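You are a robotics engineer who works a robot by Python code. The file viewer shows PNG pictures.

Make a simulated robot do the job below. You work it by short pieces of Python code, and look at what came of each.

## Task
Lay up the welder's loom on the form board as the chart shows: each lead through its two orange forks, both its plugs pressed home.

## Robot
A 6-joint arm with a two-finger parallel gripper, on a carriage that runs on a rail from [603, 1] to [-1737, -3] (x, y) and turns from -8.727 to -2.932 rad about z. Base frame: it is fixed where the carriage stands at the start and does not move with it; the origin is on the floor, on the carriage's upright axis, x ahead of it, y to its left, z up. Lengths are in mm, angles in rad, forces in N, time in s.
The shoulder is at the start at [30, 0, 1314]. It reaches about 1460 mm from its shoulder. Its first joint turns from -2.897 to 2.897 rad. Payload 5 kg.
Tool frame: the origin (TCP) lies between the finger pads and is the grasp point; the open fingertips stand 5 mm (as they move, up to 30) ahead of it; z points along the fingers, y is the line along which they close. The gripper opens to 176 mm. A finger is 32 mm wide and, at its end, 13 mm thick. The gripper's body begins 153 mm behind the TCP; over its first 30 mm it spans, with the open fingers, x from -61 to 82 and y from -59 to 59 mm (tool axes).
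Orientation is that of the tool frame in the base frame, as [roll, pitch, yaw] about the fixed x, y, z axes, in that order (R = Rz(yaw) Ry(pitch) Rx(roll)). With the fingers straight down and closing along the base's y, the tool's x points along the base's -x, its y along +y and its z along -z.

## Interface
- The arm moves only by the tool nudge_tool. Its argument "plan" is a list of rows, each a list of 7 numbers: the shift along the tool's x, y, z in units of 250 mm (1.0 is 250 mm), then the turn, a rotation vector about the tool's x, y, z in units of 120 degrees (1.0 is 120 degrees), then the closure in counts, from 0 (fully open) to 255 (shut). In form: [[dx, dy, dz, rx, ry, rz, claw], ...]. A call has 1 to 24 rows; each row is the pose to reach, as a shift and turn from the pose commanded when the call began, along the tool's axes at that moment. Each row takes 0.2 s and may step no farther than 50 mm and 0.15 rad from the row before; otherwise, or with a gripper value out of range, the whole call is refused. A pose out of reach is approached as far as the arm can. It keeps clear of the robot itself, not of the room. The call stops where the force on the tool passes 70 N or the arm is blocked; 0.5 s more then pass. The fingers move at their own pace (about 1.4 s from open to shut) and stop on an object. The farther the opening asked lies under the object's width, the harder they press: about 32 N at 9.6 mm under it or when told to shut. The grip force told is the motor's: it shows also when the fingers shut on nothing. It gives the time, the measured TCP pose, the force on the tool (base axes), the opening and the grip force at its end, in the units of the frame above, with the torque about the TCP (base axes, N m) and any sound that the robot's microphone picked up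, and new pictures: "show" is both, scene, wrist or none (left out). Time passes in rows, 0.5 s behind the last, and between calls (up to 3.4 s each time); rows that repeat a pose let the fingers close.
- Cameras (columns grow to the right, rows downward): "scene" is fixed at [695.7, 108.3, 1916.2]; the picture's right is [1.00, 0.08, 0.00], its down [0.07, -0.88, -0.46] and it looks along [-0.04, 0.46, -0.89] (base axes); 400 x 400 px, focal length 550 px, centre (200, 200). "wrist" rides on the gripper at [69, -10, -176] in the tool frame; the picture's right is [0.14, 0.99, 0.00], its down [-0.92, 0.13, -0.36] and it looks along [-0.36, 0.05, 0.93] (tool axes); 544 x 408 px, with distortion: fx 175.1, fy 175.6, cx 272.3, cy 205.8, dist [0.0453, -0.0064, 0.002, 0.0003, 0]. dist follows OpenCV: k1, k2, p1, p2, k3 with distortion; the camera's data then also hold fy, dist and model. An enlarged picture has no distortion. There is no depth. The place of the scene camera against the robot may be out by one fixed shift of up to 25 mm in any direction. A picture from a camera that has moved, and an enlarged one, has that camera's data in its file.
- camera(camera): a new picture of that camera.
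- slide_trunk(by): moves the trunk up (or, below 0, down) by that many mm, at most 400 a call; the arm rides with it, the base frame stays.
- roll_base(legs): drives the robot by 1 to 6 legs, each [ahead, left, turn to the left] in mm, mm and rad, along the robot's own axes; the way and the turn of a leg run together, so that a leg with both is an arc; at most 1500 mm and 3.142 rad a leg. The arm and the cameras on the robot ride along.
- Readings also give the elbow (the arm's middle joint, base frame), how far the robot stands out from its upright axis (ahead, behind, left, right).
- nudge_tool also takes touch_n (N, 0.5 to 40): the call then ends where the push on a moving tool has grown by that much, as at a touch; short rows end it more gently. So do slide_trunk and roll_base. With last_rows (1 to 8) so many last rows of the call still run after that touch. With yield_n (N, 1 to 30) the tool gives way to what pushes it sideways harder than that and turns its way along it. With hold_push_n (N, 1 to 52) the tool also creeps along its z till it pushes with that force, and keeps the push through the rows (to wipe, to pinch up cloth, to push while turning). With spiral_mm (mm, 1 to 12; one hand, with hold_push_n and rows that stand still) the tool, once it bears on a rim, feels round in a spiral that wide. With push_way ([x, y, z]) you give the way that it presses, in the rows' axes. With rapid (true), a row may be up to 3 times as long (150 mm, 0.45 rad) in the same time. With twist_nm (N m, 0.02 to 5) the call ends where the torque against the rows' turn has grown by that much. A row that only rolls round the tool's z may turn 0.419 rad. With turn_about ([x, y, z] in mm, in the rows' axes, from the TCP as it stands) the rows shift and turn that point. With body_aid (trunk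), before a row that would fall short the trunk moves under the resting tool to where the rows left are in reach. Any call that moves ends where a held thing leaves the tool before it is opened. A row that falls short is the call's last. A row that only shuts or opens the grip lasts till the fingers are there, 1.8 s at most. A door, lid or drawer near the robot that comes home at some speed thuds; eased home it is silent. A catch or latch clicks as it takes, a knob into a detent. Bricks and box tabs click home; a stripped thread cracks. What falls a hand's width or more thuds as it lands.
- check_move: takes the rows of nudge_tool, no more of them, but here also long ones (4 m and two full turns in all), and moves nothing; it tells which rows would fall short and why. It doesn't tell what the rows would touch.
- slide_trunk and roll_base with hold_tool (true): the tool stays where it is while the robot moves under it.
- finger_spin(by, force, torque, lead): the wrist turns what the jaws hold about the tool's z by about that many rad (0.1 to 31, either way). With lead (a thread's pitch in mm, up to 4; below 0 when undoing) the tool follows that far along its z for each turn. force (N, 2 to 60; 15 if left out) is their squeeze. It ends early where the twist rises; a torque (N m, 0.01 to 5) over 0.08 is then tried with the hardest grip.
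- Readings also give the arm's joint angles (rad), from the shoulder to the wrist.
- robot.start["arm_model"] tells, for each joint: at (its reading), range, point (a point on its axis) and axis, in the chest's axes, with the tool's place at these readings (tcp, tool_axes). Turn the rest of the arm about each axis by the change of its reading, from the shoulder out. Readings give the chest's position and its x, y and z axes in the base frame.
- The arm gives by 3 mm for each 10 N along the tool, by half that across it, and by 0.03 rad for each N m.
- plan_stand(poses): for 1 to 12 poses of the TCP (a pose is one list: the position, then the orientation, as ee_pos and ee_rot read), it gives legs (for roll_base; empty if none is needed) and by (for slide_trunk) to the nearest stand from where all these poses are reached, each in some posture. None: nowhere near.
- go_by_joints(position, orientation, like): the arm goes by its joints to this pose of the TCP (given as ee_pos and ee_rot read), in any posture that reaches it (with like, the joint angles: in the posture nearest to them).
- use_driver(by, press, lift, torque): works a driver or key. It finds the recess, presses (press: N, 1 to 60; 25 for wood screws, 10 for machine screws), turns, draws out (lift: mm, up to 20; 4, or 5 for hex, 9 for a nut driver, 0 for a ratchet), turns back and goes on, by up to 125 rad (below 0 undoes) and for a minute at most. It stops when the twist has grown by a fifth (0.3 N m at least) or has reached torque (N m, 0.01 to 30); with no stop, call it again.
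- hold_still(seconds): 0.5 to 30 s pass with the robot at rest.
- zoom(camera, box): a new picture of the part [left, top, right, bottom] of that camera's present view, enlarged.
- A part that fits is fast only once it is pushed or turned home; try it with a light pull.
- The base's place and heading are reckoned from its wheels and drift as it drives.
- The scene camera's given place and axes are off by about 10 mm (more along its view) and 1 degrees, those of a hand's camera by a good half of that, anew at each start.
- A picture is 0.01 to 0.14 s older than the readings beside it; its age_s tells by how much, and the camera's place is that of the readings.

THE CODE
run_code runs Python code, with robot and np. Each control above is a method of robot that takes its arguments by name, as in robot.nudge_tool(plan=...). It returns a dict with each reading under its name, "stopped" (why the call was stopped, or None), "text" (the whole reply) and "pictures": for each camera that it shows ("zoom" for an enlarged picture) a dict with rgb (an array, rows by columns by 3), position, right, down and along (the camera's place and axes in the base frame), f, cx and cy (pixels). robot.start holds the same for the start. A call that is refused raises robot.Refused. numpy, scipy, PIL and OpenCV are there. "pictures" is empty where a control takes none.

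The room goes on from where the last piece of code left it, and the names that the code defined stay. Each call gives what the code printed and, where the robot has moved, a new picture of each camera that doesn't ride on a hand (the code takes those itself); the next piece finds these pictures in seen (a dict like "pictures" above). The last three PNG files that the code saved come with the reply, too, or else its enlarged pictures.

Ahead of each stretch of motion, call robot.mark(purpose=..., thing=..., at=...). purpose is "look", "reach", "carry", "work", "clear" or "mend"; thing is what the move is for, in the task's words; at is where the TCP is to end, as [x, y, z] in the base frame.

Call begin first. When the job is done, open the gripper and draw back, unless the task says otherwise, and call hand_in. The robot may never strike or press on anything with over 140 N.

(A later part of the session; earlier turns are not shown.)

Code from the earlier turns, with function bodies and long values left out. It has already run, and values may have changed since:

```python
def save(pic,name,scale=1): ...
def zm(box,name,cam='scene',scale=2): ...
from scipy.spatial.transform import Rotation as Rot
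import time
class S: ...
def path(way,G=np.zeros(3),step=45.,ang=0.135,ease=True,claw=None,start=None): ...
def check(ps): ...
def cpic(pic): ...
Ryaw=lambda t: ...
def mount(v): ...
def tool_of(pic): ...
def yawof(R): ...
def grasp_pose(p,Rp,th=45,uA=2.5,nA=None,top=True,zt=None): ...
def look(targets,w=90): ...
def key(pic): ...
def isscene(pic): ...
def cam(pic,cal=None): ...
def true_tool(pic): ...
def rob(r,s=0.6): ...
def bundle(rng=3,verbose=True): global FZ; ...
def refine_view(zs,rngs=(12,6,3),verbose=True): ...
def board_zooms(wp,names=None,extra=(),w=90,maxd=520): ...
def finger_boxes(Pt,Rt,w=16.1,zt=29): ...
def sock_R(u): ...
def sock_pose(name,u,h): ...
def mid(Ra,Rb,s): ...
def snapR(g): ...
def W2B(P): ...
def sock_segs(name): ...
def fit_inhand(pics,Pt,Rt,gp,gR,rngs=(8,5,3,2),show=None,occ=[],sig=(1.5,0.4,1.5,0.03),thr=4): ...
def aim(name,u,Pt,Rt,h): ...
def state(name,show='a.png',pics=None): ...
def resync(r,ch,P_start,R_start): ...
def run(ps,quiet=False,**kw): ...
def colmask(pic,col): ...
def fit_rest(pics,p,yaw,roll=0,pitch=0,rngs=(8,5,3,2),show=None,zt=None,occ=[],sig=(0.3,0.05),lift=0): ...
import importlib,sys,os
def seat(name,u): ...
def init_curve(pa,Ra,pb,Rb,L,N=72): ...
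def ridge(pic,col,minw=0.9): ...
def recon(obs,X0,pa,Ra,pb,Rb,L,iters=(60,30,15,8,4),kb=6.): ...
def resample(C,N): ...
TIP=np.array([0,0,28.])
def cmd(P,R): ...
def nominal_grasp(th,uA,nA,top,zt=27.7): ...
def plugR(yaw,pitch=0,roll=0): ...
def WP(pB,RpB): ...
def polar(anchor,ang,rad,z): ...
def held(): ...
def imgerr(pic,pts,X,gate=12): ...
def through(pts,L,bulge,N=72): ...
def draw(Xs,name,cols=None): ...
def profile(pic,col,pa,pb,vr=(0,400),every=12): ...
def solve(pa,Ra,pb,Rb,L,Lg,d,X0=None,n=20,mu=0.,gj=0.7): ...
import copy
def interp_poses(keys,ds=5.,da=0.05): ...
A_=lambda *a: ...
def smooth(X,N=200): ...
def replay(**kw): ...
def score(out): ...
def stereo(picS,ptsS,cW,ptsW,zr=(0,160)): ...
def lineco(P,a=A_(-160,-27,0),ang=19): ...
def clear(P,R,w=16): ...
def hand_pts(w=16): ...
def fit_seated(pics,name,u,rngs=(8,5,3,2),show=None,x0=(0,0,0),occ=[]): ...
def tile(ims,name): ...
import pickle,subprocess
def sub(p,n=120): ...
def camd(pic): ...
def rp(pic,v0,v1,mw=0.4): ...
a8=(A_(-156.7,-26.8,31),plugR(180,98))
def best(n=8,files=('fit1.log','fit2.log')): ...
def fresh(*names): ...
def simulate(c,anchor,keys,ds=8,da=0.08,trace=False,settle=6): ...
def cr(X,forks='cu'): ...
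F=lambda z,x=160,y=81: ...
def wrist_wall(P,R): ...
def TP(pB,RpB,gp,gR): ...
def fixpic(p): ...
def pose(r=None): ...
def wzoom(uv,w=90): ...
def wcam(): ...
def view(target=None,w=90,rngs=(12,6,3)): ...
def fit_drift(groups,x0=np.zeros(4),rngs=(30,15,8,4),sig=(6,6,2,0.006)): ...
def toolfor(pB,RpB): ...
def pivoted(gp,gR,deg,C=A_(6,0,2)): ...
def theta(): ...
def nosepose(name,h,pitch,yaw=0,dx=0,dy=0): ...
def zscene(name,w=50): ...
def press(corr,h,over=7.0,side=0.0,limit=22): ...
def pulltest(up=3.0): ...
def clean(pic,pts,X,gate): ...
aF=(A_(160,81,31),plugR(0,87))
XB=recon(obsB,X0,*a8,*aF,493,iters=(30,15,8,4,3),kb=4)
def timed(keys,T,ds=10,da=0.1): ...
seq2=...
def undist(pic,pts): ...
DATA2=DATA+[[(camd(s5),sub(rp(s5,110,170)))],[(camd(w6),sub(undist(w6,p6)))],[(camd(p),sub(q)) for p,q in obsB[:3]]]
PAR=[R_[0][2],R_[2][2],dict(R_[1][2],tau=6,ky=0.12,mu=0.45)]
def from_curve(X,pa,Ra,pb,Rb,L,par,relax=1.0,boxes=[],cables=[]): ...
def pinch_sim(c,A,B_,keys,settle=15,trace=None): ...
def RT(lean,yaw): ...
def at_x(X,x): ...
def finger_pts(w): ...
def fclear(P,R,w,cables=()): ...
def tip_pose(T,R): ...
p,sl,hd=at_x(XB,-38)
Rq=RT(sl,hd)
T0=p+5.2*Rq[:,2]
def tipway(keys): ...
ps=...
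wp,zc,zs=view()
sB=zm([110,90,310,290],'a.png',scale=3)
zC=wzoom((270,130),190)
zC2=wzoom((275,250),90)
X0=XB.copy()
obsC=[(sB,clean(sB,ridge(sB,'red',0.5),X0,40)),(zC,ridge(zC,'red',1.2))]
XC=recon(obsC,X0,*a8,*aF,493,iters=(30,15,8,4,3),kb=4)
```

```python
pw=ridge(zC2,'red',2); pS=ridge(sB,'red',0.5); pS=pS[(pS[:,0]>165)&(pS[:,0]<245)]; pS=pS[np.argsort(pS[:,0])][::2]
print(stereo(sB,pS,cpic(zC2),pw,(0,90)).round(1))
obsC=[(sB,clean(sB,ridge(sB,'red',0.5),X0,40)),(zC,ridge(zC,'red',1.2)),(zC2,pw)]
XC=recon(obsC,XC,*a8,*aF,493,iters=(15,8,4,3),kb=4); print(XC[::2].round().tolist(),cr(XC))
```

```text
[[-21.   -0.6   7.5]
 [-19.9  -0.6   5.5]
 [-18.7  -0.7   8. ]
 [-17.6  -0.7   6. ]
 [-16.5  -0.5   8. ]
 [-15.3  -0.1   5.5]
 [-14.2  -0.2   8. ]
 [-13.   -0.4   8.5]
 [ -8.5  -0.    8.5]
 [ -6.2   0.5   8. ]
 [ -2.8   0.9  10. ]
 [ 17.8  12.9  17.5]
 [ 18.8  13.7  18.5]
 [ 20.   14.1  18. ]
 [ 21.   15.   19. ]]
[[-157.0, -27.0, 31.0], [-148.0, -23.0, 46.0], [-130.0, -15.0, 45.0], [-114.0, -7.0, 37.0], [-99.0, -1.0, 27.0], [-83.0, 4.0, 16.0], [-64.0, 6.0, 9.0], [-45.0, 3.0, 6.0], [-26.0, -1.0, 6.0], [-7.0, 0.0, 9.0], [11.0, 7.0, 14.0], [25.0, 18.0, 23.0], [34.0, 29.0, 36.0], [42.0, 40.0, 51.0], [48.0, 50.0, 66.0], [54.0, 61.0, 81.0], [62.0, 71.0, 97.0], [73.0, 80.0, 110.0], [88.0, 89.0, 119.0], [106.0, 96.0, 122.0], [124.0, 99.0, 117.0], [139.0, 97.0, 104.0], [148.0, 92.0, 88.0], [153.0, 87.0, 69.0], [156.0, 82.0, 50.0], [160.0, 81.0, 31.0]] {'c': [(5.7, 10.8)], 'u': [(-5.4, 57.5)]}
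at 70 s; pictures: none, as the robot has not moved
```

```python
src=open('chain.py').read()
src=src.replace("dt=th-th0; dn=np.sqrt(dt*dt+et*et)","dt=th-s.slip; dy=s.M0*s.mend/(K*12)+1e-9; dn=np.maximum(np.abs(dt),dy)")
src=src.replace("+s.M0*dn.sum()","+(s.M0*s.mend*(0.5*dt*dt/dn+0.5*dn)).sum()")
src=src.replace("+s.M0*dt/dn).ravel()","+s.M0*s.mend*dt/dn).ravel()").replace("np.diag((s.k+s.M0/dn).ravel())","np.diag((s.k+s.M0*s.mend/dn*np.where(dn>dy*1.001,0.35,1)).ravel())")
src=src.replace("s.th=th; s.X,s.R,s.Pprev=s.fk(th)","s.th=th; s.X,s.R,s.Pprev=s.fk(th); dy=s.M0*s.mend/(K*12); s.slip=th-np.clip(th-s.slip,-dy,dy)")
src=src.replace("s.M0=M0; s.mu=mu;","s.slip=np.zeros((s.n+1,3)); s.mend=np.ones((s.n+1,3)); s.mend[:,0]=mtw; s.mend[[0,-1]]*=mend; s.PB=PA+[0,0,ph-4.5]; s.M0=M0; s.mu=mu;")
src=src.replace("tau=1e-3,kyend=1.):","tau=1e-3,kyend=1.,mend=1.,mtw=1.,ph=42.,keep=1.):\n        s.keep=keep").replace("cap_sdf(M,PA,PB,4.7)","cap_sdf(M,PA,s.PB,4.7)")
src=src.replace("e=(th-s.rest)[:,1:]","e=(th*s.keep-s.rest)[:,1:]")
open('chain.py','w').write(src)
seq3=[(*x[:5],x[5],None) for x in seq2]
Tg=T0+A_(1.6,-.5,.8); Rg_=Rq
pk=[(Tg,Rq),(A_(T0[0]-1,T0[1]-1,34),RT(sl,hd*.7)),(A_(-42,-6,39),RT(sl,8)),(A_(-42,3,34),RT(sl-2,4)),(A_(-41,3,18),RT(14,-4)),(A_(-42.5,2.5,1.8),RT(2,-10))]
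seq3+=[(*a8,*aF,1.5,None,None),(*a8,*aF,0.3,None,('grab',Tg,Rq,0.5)),(*a8,*aF,0.3,None,('grab',Tg,Rq,1.))]
seq3+=[(*a8,*aF,dt,None,('move',T,R,1.)) for T,R,dt in timed(pk,3.2,6)]+[(*a8,*aF,.3,8,('move',*pk[-1],1.))]
DATA3=DATA2+[[(camd(p_),sub(q_)) for p_,q_ in obsC[:2]]]
pickle.dump((DATA3,seq3,{7:XB,8:XC}),open('fit.pkl','wb'))
open('fitrun.py','w').write('''
import os; os.environ['OMP_NUM_THREADS']='1'; os.environ['OPENBLAS_NUM_THREADS']='1'
import numpy as np,pickle,sys,chain,json
from scipy.interpolate import CubicSpline
from scipy.spatial import cKDTree
DATA,seq,TRUE=pickle.load(open('fit.pkl','rb'))
def err(X,k):
    t=np.arange(len(X)); C=CubicSpline(t,X)(np.linspace(0,t[-1],900)); e=[]
    if k in TRUE: return float(cKDTree(C).query(TRUE[k])[0].mean())
    for (o,A,f,cx,cy),pts in DATA[k]:
        q=(C-o)@A; uv=np.c_[cx+f*q[:,0]/q[:,2],cy+f*q[:,1]/q[:,2]]; d,i=cKDTree(uv).query(pts); e.append(np.minimum(d*q[i,2]/f,25).mean())
    return float(np.mean(e))
def ev(L=493,full=False,stop=1e9,**kw):
    c=chain.Chain(L,sub=3,**kw); c.boxes=[(np.array([160,81,6.25]),np.eye(3),np.array([9.3,11.3,6.25]))]; e=[];Xs=[]; idx=None
    for pa,Ra,pb,Rb,dt,k,pin in seq:
        if pin is None: c.pins=[]; idx=None
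        else:
            _,T,R,s=pin
            if idx is None:
                loc=(c.Pprev-T)@R; idx=[int(np.argmin(abs(loc[:,0]-x)+.3*abs(loc[:,1])+.3*abs(loc[:,2]))) for x in(12,-12)]; L0=loc[idx].copy(); L1=L0*[1,0,0]+[0,0,-4.5]
            c.pins=[(i,T+R@l,np.eye(3)) for i,l in zip(idx,L0+(L1-L0)*s)]
        c.step(pa,Ra,pb,Rb,iters=12,dt=dt)
        if k is not None:
            e.append(round(err(c.X,k),2)); Xs.append(c.X.copy())
            if sum(e)>stop: return e+[12.]*(10-len(e))
    return (e,c,Xs) if full else e
lg=np.log
FAM=dict(f=dict(Lg=(60,150,0),M0=(2000,30000,1),kend=(.6,8,1),mend=(.5,4,1),mtw=(.1,2,1),gj=(.3,2.5,1),L=(490,496,0),mu=(.2,1.1,0),ph=(37,43,0)),
         y=dict(Lg=(85,170,0),ky=(.01,.6,1),kend=(.6,8,1),kyend=(.2,2,1),tau=(.03,10,1),keep=(.3,1,0),M0=(20,5000,1),gj=(.3,2.5,1),L=(490,496,0),mu=(.2,1.1,0),ph=(37,43,0)))
if __name__=='__main__':
    F=FAM[sys.argv[1]]; rng=np.random.default_rng(int(sys.argv[3])); hist=[]; n=len(F)
    for it in range(int(sys.argv[2])):
        if it<70: x=rng.random(n)
        else:
            top=sorted(hist,key=lambda h:h[0])[:14]; a=top[int(rng.integers(14)*rng.random())][1]; b,c=[top[i][1] for i in rng.choice(14,2,replace=False)]
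            x=np.clip(a+0.6*(b-c)*(rng.random(n)<.7)+rng.normal(size=n)*0.05,0,1)
        kw={k:(float(np.exp(lg(lo)+(lg(hi)-lg(lo))*u)) if l else float(lo+(hi-lo)*u)) for (k,(lo,hi,l)),u in zip(F.items(),x)}
        try: e=ev(stop=45 if it<70 else top[-1][0],**kw)
        except Exception: continue
        hist.append((sum(e),x)); open('fit_%s.log'%sys.argv[1],'a').write(json.dumps([round(sum(e),2),e,{k:round(float(v),3) for k,v in kw.items()}])+'\\n')
''')
rod,chain,fitrun=fresh('rod','chain','fitrun')
t0=time.time(); print(fitrun.ev(**PAR[0]),time.time()-t0); print(fitrun.ev(Lg=100,M0=8000),time.time()-t0)
procs=[subprocess.Popen([sys.executable,'fitrun.py',f,'900','1']) for f in 'fy']
time.sleep(270); best(4,['fit_f.log']); best(4,['fit_y.log'])
```

```text
[2.97, 4.73, 3.83, 1.91, 3.12, 2.94, 3.49, 3.81, 18.18, 24.47] 2.7577948570251465
[3.11, 10.79, 10.79, 11.41, 5.48, 6.64, 16.43, 21.05, 36.31, 21.89] 5.26603102684021
134
[69.35, [3.02, 0.85, 0.85, 6.58, 4.18, 5.73, 10.97, 13.17, 12.0, 12.0], {'Lg': 92.926, 'M0': 2342.827, 'kend': 3.149, 'mend': 0.551, 'mtw': 0.123, 'gj': 0.355, 'L': 491.631, 'mu': 0.719, 'ph': 41.833}]
[72.96, [3.37, 1.18, 1.18, 5.97, 4.28, 5.77, 11.35, 15.86, 12.0, 12.0], {'Lg': 84.92, 'M0': 3090.092, 'kend': 7.4, 'mend': 1.462, 'mtw': 0.141, 'gj': 1.125, 'L': 494.66, 'mu': 0.752, 'ph': 42.504}]
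[76.08, [5.14, 1.26, 1.26, 6.92, 4.37, 6.26, 13.22, 13.65, 12.0, 12.0], {'Lg': 84.047, 'M0': 4305.911, 'kend': 5.077, 'mend': 2.358, 'mtw': 0.146, 'gj': 1.658, 'L': 494.988, 'mu': 0.36, 'ph': 40.762}]
[80.15, [3.07, 1.19, 1.19, 7.03, 4.0, 4.05, 9.8, 14.15, 17.9, 17.77], {'Lg': 81.138, 'M0': 2000.0, 'kend': 8.0, 'mend': 0.5, 'mtw': 1.198, 'gj': 0.31, 'L': 492.333, 'mu': 0.573, 'ph': 42.834}]
119
[48.64, [3.42, 2.46, 2.39, 2.79, 3.97, 6.29, 8.12, 2.26, 8.45, 8.49], {'Lg': 96.995, 'ky': 0.268, 'kend': 6.409, 'kyend': 0.728, 'tau': 0.765, 'keep': 0.609, 'M0': 66.999, 'gj': 1.114, 'L': 493.669, 'mu': 0.635, 'ph': 41.858}]
[57.2, [4.75, 3.09, 3.1, 1.96, 3.89, 5.08, 6.98, 2.68, 9.31, 16.36], {'Lg': 95.618, 'ky': 0.203, 'kend': 6.997, 'kyend': 1.013, 'tau': 0.723, 'keep': 0.626, 'M0': 58.983, 'gj': 1.085, 'L': 493.687, 'mu': 0.793, 'ph': 41.997}]
[59.16, [2.63, 3.53, 3.28, 2.41, 3.62, 5.33, 7.55, 5.28, 9.51, 16.02], {'Lg': 106.142, 'ky': 0.139, 'kend': 6.588, 'kyend': 0.364, 'tau': 0.792, 'keep': 0.655, 'M0': 186.671, 'gj': 1.231, 'L': 493.439, 'mu': 0.345, 'ph': 40.808}]
[60.04, [2.4, 3.18, 3.11, 2.76, 4.43, 6.11, 7.63, 4.34, 8.93, 17.15], {'Lg': 98.335, 'ky': 0.169, 'kend': 8.0, 'kyend': 1.325, 'tau': 0.598, 'keep': 0.6, 'M0': 22.495, 'gj': 1.394, 'L': 493.8, 'mu': 0.829, 'ph': 42.584}]
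at 70 s; pictures: none, as the robot has not moved
```

```python
time.sleep(290); best(3,['fit_f.log']); best(3,['fit_y.log']);
```

```text
236
[69.35, [3.02, 0.85, 0.85, 6.58, 4.18, 5.73, 10.97, 13.17, 12.0, 12.0], {'Lg': 92.926, 'M0': 2342.827, 'kend': 3.149, 'mend': 0.551, 'mtw': 0.123, 'gj': 0.355, 'L': 491.631, 'mu': 0.719, 'ph': 41.833}]
[72.96, [3.37, 1.18, 1.18, 5.97, 4.28, 5.77, 11.35, 15.86, 12.0, 12.0], {'Lg': 84.92, 'M0': 3090.092, 'kend': 7.4, 'mend': 1.462, 'mtw': 0.141, 'gj': 1.125, 'L': 494.66, 'mu': 0.752, 'ph': 42.504}]
[76.08, [5.14, 1.26, 1.26, 6.92, 4.37, 6.26, 13.22, 13.65, 12.0, 12.0], {'Lg': 84.047, 'M0': 4305.911, 'kend': 5.077, 'mend': 2.358, 'mtw': 0.146, 'gj': 1.658, 'L': 494.988, 'mu': 0.36, 'ph': 40.762}]
212
[32.3, [1.98, 2.47, 2.5, 3.52, 1.74, 2.31, 4.3, 2.37, 4.22, 6.89], {'Lg': 99.113, 'ky': 0.312, 'kend': 3.893, 'kyend': 0.8, 'tau': 0.46, 'keep': 0.736, 'M0': 42.289, 'gj': 1.59, 'L': 490.894, 'mu': 0.47, 'ph': 41.725}]
[33.01, [1.93, 2.82, 2.78, 3.35, 1.42, 1.53, 3.57, 2.94, 3.86, 8.81], {'Lg': 102.229, 'ky': 0.308, 'kend': 3.828, 'kyend': 0.711, 'tau': 0.616, 'keep': 0.772, 'M0': 77.994, 'gj': 1.712, 'L': 490.0, 'mu': 0.304, 'ph': 41.782}]
[33.97, [2.06, 3.0, 2.99, 3.33, 1.72, 1.71, 3.73, 1.86, 4.21, 9.36], {'Lg': 102.403, 'ky': 0.239, 'kend': 3.965, 'kyend': 0.701, 'tau': 0.574, 'keep': 0.725, 'M0': 73.214, 'gj': 1.391, 'L': 490.532, 'mu': 0.378, 'ph': 41.743}]
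at 70 s; pictures: none, as the robot has not moved
```

```python
time.sleep(290); best(3,['fit_f.log']); best(3,['fit_y.log']);
```

```text
329
[69.35, [3.02, 0.85, 0.85, 6.58, 4.18, 5.73, 10.97, 13.17, 12.0, 12.0], {'Lg': 92.926, 'M0': 2342.827, 'kend': 3.149, 'mend': 0.551, 'mtw': 0.123, 'gj': 0.355, 'L': 491.631, 'mu': 0.719, 'ph': 41.833}]
[72.96, [3.37, 1.18, 1.18, 5.97, 4.28, 5.77, 11.35, 15.86, 12.0, 12.0], {'Lg': 84.92, 'M0': 3090.092, 'kend': 7.4, 'mend': 1.462, 'mtw': 0.141, 'gj': 1.125, 'L': 494.66, 'mu': 0.752, 'ph': 42.504}]
[76.08, [5.14, 1.26, 1.26, 6.92, 4.37, 6.26, 13.22, 13.65, 12.0, 12.0], {'Lg': 84.047, 'M0': 4305.911, 'kend': 5.077, 'mend': 2.358, 'mtw': 0.146, 'gj': 1.658, 'L': 494.988, 'mu': 0.36, 'ph': 40.762}]
307
[32.3, [1.98, 2.47, 2.5, 3.52, 1.74, 2.31, 4.3, 2.37, 4.22, 6.89], {'Lg': 99.113, 'ky': 0.312, 'kend': 3.893, 'kyend': 0.8, 'tau': 0.46, 'keep': 0.736, 'M0': 42.289, 'gj': 1.59, 'L': 490.894, 'mu': 0.47, 'ph': 41.725}]
[33.01, [1.93, 2.82, 2.78, 3.35, 1.42, 1.53, 3.57, 2.94, 3.86, 8.81], {'Lg': 102.229, 'ky': 0.308, 'kend': 3.828, 'kyend': 0.711, 'tau': 0.616, 'keep': 0.772, 'M0': 77.994, 'gj': 1.712, 'L': 490.0, 'mu': 0.304, 'ph': 41.782}]
[33.97, [2.06, 3.0, 2.99, 3.33, 1.72, 1.71, 3.73, 1.86, 4.21, 9.36], {'Lg': 102.403, 'ky': 0.239, 'kend': 3.965, 'kyend': 0.701, 'tau': 0.574, 'keep': 0.725, 'M0': 73.214, 'gj': 1.391, 'L': 490.532, 'mu': 0.378, 'ph': 41.743}]
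at 70 s; pictures: none, as the robot has not moved
```

```python
[p_.kill() for p_ in procs]; R_=best(3,['fit_y.log'])
PAR=[r_[2] for r_ in R_[:3]]; FULL=[fitrun.ev(full=True,**k) for k in PAR]; NOW=[f[1] for f in FULL]; print([cr(c.X) for c in NOW])
def cont_pinch(c,A,B_,cur,keys,release=True):
    c=copy.deepcopy(c); idx=[p_[0] for p_ in c.pins]; Lc=[cur[1].T@(p_[1]-cur[0]) for p_ in c.pins]; prev=cur
    for T,R,dur in keys:
        ip=interp_poses([prev,(T,R)],5,0.1); ip=ip if len(ip)>1 else ip*2
        for t,r_ in ip: c.pins=[(i,t+r_@l,np.eye(3)) for i,l in zip(idx,Lc)]; c.step(*A,*B_,iters=12,dt=dur/len(ip))
        prev=(T,R)
    c.held=c.X.copy()
    if release:
        c.pins=[]
        for dt in [0.1]*8+[1]*2: c.step(*A,*B_,iters=20,dt=dt)
    return c
cur=pk[-1]; Xs=[]
def show(tag,out,forks='cu'): print(tag,'held',list(cr(out[0].held,forks).values()),'->',[sum(cr(c.X,forks).values(),[]) for c in out])
for tag,keys in [('release',[(*cur,1.)]),('lean20',[(A_(-42,3,6),RT(20,-10),.6)]*2),('lean20 yaw15',[(A_(-42,3,6),RT(20,15),.6)]*2),('lean35',[(A_(-46,3,10),RT(35,0),.6)]*2),
                 ('yaw-35',[(A_(-38,0,2),RT(2,-35),.6)]*2),('yaw30',[(A_(-38,5,2),RT(2,30),.6)]*2),('yaw45 lean15',[(A_(-40,12,5),RT(15,45),.6)]*2)]:
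    out=[cont_pinch(c,a8,aF,cur,keys) for c in NOW]; show(tag,out); Xs.append(smooth(out[0].X))
draw(Xs,'a.png')
```

```text
320
[32.3, [1.98, 2.47, 2.5, 3.52, 1.74, 2.31, 4.3, 2.37, 4.22, 6.89], {'Lg': 99.113, 'ky': 0.312, 'kend': 3.893, 'kyend': 0.8, 'tau': 0.46, 'keep': 0.736, 'M0': 42.289, 'gj': 1.59, 'L': 490.894, 'mu': 0.47, 'ph': 41.725}]
[33.01, [1.93, 2.82, 2.78, 3.35, 1.42, 1.53, 3.57, 2.94, 3.86, 8.81], {'Lg': 102.229, 'ky': 0.308, 'kend': 3.828, 'kyend': 0.711, 'tau': 0.616, 'keep': 0.772, 'M0': 77.994, 'gj': 1.712, 'L': 490.0, 'mu': 0.304, 'ph': 41.782}]
[33.97, [2.06, 3.0, 2.99, 3.33, 1.72, 1.71, 3.73, 1.86, 4.21, 9.36], {'Lg': 102.403, 'ky': 0.239, 'kend': 3.965, 'kyend': 0.701, 'tau': 0.574, 'keep': 0.725, 'M0': 73.214, 'gj': 1.391, 'L': 490.532, 'mu': 0.378, 'ph': 41.743}]
[{'c': [(6.1, 12.3)], 'u': [(-3.7, 41.3)]}, {'c': [(4.3, 13.3)], 'u': [(-5.1, 31.1)]}, {'c': [(6.0, 12.7)], 'u': [(-2.1, 33.0)]}]
release held [[(6.1, 12.2)], [(-3.7, 41.3)]] -> [[(-7.6, 31.8), (4.0, 23.6)], [(-7.2, 31.2), (5.2, 21.7)], [(-7.6, 31.4), (3.4, 22.0)]]
lean20 held [[(5.7, 25.4)], [(-3.6, 37.3)]] -> [[(-7.6, 33.9), (4.0, 24.8)], [(-8.3, 32.5), (3.7, 22.3)], [(-7.6, 33.9), (-2.3, 21.9)]]
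lean20 yaw15 held [[(-3.9, 26.3)], [(3.8, 23.6)]] -> [[(-7.6, 33.0), (4.2, 23.6)], [(-7.5, 32.1), (5.3, 22.0)], [(-7.4, 32.2), (4.2, 21.4)]]
lean35 held [[(1.8, 35.2)], [(-4.6, 25.8)]] -> [[(-7.6, 36.0), (3.5, 21.2)], [(-8.3, 33.2), (3.8, 22.4)], [(-7.5, 33.5), (3.8, 22.4)]]
yaw-35 held [[(8.9, 15.3)], [(-78.8, 28.4)]] -> [[(-7.1, 30.0), (-37.2, 14.1)], [(-8.2, 31.1), (3.9, 26.2)], [(-7.2, 30.7), (-35.5, 14.7)]]
yaw30 held [[(-7.9, 16.1)], [(39.5, 56.3)]] -> [[(6.1, 31.0), (64.5, 37.0)], [(6.8, 29.0), (58.1, 39.1)], [(6.3, 28.6), (54.5, 35.6)]]
yaw45 lean15 held [[(-7.5, 25.5)], [(60.9, 42.1)]] -> [[(6.0, 33.3), (66.6, 36.3)], [(7.1, 31.8), (61.5, 37.4)], [(6.2, 31.1), (58.2, 35.1)]]
at 70 s; pictures: a.png
```

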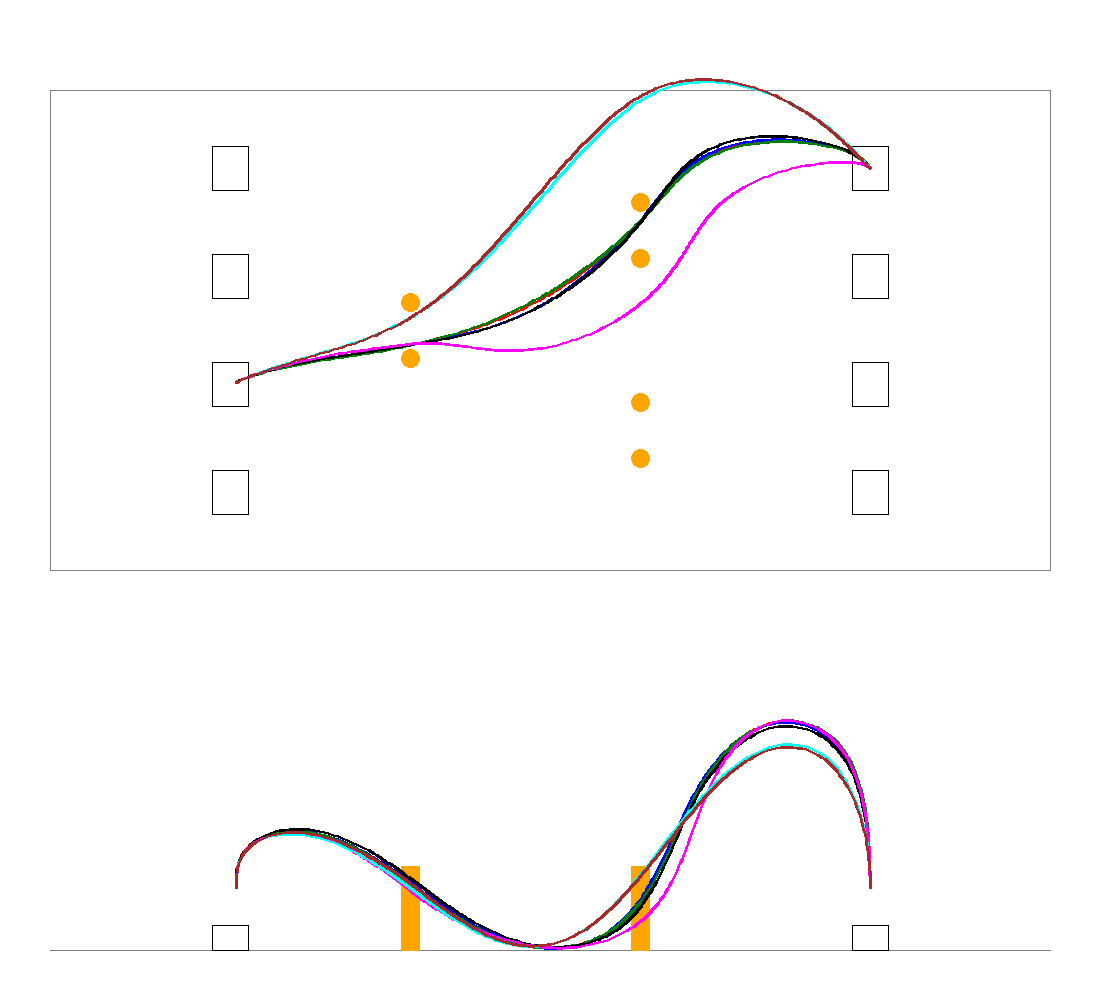

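```python
def press_sim(c,A,B_,T,R,z0=75,half=(16,14),hold=1.0,shift=A_(0,0,0)):
    c=copy.deepcopy(c); c.pins=[]
    def box(t): return (t-R[:,2]*40,R,A_(half[0],half[1],40))
    zs_=np.arange(z0,T[2],-2.5)
    for z in zs_: c.moving=[box(A_(T[0],T[1],z))]; c.step(*A,*B_,iters=10,dt=0.08)
    for k in range(4): c.moving=[box(T+shift*(k+1)/4)]; c.step(*A,*B_,iters=10,dt=hold/4)
    c.held=c.X.copy()
    for z in np.arange(T[2],z0,5): c.moving=[box(A_(T[0],T[1],z)+shift)]; c.step(*A,*B_,iters=10,dt=0.05)
    c.moving=[]
    for k in range(4): c.step(*A,*B_,iters=20,dt=0.5)
    return c
REL=[cont_pinch(c,a8,aF,cur,[(A_(-42,3,6),RT(20,6),.6)]*2) for c in NOW]; show('guided',REL); Xs=[smooth(REL[0].X)]
for x,z in ((-95,6),(-105,6),(-115,8),(-122,12)):
    y=at_x(REL[0].X,x)[0][1]; out=[press_sim(c,a8,aF,A_(x,y,z),RT(0,12),half=(16,20)) for c in REL]; show((x,z),out); Xs+=[smooth(out[0].X)]
draw(Xs+[smooth(out[0].held)],'a.png')
```

```text
guided held [[(-0.2, 25.7)], [(-0.7, 21.3)]] -> [[(-7.6, 34.1), (3.4, 21.9)], [(-8.1, 32.1), (4.3, 21.8)], [(-7.7, 32.5), (3.2, 21.0)]]
(-95, 6) held [[(-7.6, 1.5)], [(43.1, 54.3)]] -> [[(-3.1, 21.0), (48.2, 36.2)], [(6.3, 18.3), (56.1, 42.7)], [(-7.6, 15.3), (4.4, 33.4)]]
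(-105, 6) held [[(-5.6, 1.8)], [(45.6, 54.0)]] -> [[(-0.1, 15.1), (52.0, 41.5)], [(6.2, 12.4), (54.2, 47.5)], [(-2.5, 12.7), (34.8, 35.5)]]
(-115, 8) held [[(-2.5, 1.9)], [(50.0, 50.8)]] -> [[(5.2, 9.6), (56.6, 45.7)], [(7.7, 11.2), (60.4, 46.4)], [(-5.4, 9.2), (2.5, 24.7)]]
(-122, 12) held [[(-3.5, 2.0)], [(4.0, 30.7)]] -> [[(-5.4, 10.2), (3.3, 29.0)], [(-2.5, 25.7), (4.0, 18.1)], [(-3.1, 26.8), (2.9, 14.7)]]
at 70 s; pictures: a.png
```

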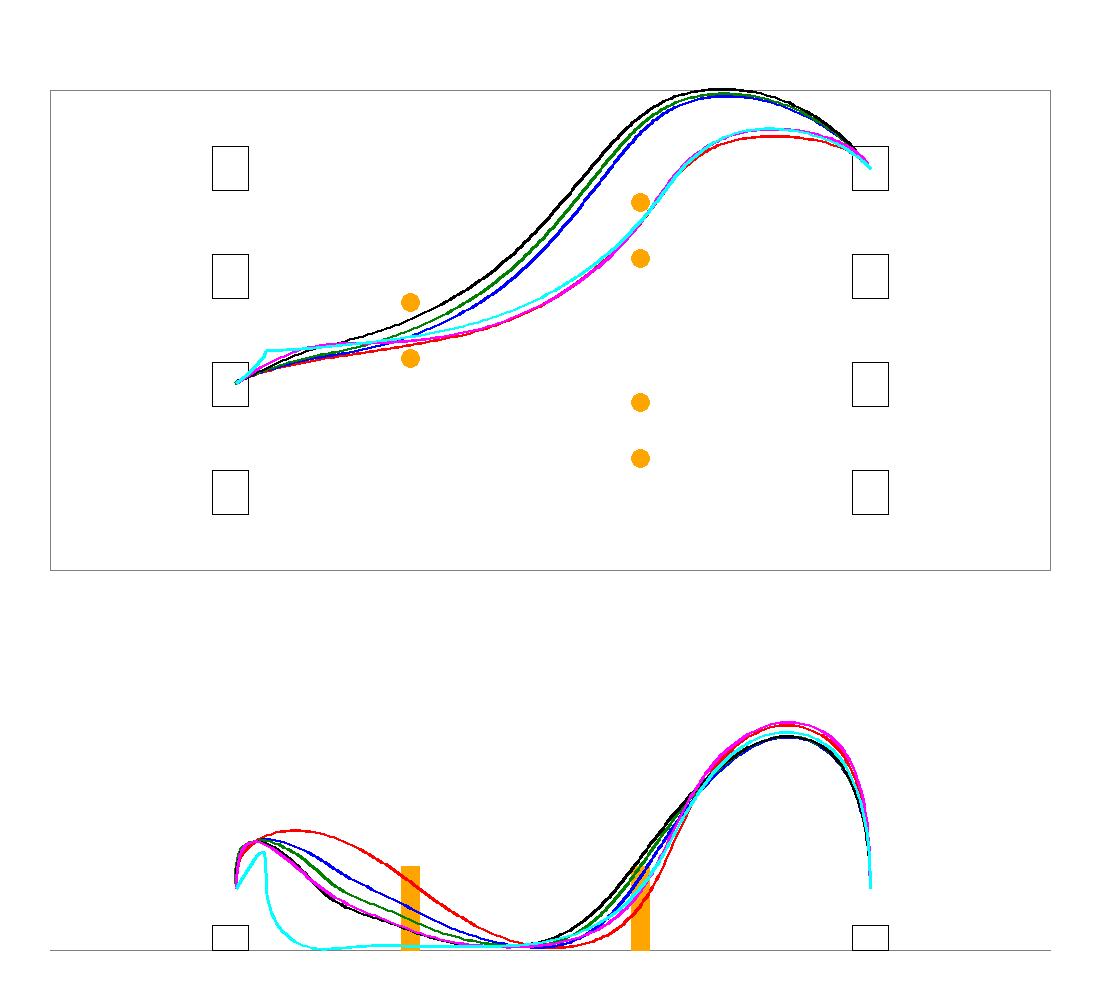

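```python
import inspect, os
print(os.getcwd(), os.listdir('.')[:200])
names=['path','run','check','cmd','WP','toolfor','nosepose','press','pulltest','sock_pose','aim','grasp_pose','nominal_grasp','plugR','polar','Rlean','RT','tip_pose','tipway','mid','held','A_','clear','wrist_wall','fclear','view','true_tool','wcam','wzoom','zm','zscene','state']
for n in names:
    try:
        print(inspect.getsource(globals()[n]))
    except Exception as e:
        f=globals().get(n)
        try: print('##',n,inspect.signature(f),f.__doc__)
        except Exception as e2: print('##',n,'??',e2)
```

```text
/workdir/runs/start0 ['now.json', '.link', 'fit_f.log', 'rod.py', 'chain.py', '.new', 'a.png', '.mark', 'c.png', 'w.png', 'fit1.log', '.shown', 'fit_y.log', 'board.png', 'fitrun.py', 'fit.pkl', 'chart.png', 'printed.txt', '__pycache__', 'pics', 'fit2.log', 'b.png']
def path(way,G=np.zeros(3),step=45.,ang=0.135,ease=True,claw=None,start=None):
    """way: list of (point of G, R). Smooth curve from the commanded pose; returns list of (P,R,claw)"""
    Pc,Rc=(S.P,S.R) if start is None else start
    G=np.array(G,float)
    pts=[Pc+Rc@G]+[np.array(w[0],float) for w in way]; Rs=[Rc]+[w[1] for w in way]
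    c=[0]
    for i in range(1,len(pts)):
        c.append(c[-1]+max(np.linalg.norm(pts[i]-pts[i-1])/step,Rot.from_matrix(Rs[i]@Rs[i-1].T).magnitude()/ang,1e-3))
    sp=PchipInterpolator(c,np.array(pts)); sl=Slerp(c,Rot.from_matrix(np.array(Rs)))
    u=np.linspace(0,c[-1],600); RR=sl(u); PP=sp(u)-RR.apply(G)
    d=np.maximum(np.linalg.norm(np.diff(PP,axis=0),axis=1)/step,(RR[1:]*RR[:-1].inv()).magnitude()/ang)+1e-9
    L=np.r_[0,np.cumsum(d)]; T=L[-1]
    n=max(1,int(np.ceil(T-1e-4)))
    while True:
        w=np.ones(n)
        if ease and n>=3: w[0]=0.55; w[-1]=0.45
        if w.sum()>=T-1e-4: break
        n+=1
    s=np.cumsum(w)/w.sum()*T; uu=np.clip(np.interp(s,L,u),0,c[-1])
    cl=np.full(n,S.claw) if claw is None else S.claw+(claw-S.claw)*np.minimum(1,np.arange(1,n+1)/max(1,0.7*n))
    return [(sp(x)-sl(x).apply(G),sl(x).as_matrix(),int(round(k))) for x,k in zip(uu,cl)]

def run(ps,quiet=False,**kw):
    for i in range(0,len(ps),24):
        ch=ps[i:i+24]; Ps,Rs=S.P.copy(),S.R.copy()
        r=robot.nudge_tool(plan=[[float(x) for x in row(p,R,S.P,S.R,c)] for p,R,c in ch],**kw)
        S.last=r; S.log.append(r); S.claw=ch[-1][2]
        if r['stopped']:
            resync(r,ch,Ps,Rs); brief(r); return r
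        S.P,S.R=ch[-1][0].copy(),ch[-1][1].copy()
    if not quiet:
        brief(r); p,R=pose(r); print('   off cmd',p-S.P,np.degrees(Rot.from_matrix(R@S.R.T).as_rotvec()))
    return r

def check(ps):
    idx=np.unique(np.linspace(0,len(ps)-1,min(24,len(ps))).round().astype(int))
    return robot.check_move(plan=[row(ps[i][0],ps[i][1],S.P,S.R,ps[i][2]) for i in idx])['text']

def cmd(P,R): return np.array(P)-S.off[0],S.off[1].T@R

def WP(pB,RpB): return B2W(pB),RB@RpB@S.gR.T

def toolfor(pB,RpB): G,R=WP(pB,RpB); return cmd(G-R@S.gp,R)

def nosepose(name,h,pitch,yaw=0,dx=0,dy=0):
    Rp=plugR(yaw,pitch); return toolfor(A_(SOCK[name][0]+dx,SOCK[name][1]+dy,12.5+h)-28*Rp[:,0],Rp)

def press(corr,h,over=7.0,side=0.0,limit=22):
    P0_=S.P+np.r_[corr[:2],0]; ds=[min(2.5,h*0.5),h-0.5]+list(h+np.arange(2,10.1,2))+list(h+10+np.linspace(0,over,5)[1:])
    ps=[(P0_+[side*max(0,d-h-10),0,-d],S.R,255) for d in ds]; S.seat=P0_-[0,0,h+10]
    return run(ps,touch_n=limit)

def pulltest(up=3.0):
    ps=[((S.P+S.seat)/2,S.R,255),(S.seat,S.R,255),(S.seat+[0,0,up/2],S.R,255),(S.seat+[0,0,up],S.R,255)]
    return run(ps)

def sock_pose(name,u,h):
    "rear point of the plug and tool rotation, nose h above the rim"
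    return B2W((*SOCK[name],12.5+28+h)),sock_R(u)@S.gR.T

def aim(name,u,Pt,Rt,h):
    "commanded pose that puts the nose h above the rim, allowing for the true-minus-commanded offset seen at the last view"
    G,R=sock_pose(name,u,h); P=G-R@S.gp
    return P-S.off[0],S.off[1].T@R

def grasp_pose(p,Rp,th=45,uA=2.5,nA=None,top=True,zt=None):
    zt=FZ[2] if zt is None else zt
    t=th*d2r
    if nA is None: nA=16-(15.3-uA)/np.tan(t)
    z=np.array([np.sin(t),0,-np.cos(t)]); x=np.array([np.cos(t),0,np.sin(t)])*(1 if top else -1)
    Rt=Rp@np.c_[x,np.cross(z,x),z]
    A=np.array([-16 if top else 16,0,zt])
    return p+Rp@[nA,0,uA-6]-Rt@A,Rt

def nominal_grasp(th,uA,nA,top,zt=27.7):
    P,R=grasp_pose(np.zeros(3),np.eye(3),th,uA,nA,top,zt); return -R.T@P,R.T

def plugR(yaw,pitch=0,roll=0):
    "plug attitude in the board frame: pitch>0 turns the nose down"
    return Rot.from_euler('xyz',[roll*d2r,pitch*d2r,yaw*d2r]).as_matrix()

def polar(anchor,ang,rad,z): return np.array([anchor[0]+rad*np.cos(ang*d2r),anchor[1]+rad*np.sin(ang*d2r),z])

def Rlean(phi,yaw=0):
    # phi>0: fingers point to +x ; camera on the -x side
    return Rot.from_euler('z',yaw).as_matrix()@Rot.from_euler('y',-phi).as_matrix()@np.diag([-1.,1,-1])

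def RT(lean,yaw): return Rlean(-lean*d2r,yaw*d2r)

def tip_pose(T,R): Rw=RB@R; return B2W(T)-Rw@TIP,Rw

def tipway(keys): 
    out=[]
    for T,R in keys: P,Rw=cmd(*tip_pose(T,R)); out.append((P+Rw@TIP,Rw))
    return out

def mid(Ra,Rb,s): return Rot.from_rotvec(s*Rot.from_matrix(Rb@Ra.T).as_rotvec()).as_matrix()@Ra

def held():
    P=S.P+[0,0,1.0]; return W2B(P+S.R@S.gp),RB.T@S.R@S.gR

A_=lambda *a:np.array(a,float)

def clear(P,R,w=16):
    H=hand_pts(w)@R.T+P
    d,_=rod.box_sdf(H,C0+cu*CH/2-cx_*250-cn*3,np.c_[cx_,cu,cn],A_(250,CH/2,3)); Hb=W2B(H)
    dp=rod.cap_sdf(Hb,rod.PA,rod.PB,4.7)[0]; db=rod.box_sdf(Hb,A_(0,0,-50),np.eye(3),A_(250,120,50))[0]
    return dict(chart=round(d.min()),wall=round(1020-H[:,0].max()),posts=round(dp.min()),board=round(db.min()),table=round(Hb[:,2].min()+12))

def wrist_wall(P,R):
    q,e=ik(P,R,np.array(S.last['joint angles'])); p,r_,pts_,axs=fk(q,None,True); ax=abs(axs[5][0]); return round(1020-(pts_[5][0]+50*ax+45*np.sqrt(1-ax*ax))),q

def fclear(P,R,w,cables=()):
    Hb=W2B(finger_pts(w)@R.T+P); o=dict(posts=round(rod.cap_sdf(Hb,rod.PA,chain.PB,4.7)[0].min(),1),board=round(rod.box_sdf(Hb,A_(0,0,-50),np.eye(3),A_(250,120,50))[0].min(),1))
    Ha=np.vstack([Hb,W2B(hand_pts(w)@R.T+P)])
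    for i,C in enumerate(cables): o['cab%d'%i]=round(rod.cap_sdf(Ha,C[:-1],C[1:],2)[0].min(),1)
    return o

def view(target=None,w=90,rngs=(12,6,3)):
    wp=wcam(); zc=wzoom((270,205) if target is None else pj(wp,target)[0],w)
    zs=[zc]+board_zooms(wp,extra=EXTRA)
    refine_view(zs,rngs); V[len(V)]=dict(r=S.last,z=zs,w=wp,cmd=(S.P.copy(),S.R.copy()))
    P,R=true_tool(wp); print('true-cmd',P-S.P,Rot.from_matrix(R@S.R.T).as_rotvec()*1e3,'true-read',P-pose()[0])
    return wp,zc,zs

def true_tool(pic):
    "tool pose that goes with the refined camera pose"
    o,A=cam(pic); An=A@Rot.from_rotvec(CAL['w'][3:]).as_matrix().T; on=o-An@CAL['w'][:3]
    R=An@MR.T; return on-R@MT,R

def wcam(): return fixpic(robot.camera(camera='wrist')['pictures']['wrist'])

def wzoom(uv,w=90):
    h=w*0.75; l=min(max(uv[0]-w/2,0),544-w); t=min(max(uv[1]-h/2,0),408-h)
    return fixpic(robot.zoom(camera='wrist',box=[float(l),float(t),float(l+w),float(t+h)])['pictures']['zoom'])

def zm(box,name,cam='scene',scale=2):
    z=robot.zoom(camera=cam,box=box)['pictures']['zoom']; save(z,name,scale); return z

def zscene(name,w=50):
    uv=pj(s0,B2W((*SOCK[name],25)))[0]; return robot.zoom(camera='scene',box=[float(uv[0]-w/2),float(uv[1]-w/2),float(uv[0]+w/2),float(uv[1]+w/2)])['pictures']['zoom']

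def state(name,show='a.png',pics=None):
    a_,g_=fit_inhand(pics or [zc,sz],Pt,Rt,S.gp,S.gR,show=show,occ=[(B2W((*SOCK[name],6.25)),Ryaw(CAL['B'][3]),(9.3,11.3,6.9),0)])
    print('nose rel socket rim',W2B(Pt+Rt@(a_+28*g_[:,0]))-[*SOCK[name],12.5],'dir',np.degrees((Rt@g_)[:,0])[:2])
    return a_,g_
at 70 s; pictures: none, as the robot has not moved
```

```python
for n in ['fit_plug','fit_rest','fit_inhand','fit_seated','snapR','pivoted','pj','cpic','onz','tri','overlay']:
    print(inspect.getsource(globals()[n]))
sc_=robot.camera(camera='scene')['pictures']['scene']; save(sc_,'a.png',2)
wp=wcam(); save(wp,'b.png',2)
draw([XC,NOW.X],'c.png')
print(cur, cr(XC))
```

```text
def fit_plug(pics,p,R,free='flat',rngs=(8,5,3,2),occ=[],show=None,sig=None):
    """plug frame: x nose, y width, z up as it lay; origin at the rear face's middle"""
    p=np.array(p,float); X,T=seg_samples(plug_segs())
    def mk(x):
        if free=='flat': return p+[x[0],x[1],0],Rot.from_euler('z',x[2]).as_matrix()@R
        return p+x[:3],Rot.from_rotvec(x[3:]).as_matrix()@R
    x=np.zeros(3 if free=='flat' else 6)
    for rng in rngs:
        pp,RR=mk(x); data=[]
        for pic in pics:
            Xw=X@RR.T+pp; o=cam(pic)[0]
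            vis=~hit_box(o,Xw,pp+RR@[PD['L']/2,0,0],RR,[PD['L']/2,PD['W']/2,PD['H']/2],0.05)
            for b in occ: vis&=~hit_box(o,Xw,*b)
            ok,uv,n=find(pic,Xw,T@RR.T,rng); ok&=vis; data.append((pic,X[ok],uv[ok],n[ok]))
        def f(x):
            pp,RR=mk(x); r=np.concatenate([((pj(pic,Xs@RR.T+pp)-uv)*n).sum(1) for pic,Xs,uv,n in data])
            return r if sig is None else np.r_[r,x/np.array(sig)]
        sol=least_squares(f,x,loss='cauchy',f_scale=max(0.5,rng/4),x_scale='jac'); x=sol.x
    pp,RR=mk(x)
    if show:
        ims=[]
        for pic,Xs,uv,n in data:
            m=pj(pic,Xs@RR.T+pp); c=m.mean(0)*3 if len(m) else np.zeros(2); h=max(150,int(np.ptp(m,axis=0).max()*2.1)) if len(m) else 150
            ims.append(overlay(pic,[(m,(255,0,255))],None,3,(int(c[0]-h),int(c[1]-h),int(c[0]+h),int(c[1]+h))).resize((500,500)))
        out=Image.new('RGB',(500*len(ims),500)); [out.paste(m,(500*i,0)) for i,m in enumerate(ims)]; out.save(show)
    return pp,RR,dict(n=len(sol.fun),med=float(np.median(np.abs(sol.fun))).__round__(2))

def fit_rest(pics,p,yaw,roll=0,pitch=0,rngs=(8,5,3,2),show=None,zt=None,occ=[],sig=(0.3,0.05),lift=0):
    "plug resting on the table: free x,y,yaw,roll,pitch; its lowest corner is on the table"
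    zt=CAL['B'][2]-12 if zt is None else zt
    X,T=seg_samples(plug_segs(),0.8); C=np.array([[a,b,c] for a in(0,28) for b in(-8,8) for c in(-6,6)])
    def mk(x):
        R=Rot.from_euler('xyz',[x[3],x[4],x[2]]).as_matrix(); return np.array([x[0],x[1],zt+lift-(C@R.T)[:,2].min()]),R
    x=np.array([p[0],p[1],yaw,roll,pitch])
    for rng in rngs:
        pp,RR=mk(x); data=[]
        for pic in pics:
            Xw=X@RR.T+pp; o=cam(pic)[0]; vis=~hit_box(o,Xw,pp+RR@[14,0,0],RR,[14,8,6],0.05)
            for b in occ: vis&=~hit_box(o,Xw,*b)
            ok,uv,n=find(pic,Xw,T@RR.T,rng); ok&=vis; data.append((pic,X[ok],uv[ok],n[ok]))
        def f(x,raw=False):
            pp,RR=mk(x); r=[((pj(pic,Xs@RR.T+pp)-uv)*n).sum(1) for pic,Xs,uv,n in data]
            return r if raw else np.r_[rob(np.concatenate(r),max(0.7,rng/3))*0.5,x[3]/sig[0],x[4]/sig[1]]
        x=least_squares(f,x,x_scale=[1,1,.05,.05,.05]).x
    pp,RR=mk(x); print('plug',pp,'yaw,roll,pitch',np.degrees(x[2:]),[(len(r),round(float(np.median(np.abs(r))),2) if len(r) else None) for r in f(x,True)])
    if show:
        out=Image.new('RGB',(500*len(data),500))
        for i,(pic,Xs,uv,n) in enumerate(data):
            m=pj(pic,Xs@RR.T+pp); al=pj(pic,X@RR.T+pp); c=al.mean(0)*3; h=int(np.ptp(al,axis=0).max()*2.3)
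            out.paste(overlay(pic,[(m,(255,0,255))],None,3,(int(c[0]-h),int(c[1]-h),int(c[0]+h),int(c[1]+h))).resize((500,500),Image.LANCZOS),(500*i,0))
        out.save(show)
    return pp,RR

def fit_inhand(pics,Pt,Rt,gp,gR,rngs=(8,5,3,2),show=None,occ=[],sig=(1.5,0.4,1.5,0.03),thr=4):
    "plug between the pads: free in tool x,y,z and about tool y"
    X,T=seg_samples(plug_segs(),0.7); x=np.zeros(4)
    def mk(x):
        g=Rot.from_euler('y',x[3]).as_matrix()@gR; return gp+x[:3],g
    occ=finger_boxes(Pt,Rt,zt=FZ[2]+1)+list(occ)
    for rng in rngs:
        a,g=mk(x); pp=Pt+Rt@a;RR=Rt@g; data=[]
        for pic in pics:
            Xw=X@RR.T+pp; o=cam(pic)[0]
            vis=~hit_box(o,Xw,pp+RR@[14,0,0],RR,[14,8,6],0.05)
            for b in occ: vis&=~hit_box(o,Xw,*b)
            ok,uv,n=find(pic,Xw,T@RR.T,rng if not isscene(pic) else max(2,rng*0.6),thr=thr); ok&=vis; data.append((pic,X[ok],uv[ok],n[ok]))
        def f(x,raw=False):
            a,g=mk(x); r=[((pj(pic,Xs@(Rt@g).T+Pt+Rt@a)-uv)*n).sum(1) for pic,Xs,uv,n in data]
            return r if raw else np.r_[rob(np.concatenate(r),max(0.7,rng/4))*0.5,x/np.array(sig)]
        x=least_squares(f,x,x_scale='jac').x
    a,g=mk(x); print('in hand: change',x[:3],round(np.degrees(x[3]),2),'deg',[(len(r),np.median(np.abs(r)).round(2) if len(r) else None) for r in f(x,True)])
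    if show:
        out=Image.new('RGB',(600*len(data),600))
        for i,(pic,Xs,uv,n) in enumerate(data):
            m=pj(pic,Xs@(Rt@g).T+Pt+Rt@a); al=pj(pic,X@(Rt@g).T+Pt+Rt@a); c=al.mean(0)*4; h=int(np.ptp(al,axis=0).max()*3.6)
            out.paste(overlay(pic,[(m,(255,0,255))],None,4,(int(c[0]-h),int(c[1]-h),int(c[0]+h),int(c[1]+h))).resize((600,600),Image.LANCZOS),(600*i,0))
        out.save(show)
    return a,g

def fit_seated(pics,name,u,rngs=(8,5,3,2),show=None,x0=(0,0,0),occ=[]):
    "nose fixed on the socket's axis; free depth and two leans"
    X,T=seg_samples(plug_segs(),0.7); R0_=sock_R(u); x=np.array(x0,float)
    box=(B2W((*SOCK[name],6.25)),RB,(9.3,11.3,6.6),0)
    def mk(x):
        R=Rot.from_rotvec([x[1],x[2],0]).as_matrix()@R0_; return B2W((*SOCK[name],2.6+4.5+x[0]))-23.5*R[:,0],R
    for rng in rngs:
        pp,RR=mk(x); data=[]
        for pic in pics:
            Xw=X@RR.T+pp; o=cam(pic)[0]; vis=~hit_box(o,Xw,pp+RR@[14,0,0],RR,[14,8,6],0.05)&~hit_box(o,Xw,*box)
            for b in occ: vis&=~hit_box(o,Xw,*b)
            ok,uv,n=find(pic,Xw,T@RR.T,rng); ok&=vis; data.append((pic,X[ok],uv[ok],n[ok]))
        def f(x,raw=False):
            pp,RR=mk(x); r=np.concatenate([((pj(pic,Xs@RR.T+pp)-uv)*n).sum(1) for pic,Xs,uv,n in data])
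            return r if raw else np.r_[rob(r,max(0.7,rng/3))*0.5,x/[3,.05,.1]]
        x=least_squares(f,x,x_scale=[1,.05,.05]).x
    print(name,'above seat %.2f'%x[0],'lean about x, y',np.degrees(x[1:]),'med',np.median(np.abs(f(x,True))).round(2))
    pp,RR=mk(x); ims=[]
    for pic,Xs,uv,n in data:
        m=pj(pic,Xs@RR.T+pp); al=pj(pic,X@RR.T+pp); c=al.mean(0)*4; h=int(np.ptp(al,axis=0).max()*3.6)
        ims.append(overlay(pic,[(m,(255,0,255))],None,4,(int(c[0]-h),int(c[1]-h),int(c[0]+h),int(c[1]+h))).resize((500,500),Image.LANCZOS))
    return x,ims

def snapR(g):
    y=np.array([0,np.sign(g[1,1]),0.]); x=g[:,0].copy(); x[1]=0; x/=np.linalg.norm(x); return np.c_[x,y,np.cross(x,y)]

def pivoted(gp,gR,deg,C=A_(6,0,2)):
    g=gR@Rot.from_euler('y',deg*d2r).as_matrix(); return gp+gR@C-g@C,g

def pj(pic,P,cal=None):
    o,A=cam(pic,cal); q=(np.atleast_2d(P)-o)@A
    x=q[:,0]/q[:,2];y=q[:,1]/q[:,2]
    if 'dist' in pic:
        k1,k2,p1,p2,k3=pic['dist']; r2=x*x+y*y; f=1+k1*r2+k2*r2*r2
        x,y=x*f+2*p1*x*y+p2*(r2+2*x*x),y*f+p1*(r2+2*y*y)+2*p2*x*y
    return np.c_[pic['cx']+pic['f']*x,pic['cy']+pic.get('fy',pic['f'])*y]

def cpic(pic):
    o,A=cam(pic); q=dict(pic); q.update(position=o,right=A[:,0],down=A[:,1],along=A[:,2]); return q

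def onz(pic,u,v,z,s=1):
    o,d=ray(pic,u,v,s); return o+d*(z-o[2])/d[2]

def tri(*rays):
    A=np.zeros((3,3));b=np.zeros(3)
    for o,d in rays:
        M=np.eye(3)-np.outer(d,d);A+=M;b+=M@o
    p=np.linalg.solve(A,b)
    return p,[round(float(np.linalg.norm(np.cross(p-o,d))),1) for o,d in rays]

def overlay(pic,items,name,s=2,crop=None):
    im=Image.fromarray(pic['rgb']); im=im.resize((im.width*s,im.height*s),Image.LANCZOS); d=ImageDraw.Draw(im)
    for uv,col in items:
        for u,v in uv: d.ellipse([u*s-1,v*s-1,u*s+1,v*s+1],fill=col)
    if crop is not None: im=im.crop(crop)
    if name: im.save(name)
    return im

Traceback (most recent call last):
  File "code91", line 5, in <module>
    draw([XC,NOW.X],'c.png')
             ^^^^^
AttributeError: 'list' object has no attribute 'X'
at 70 s; pictures: a.png, b.png
```

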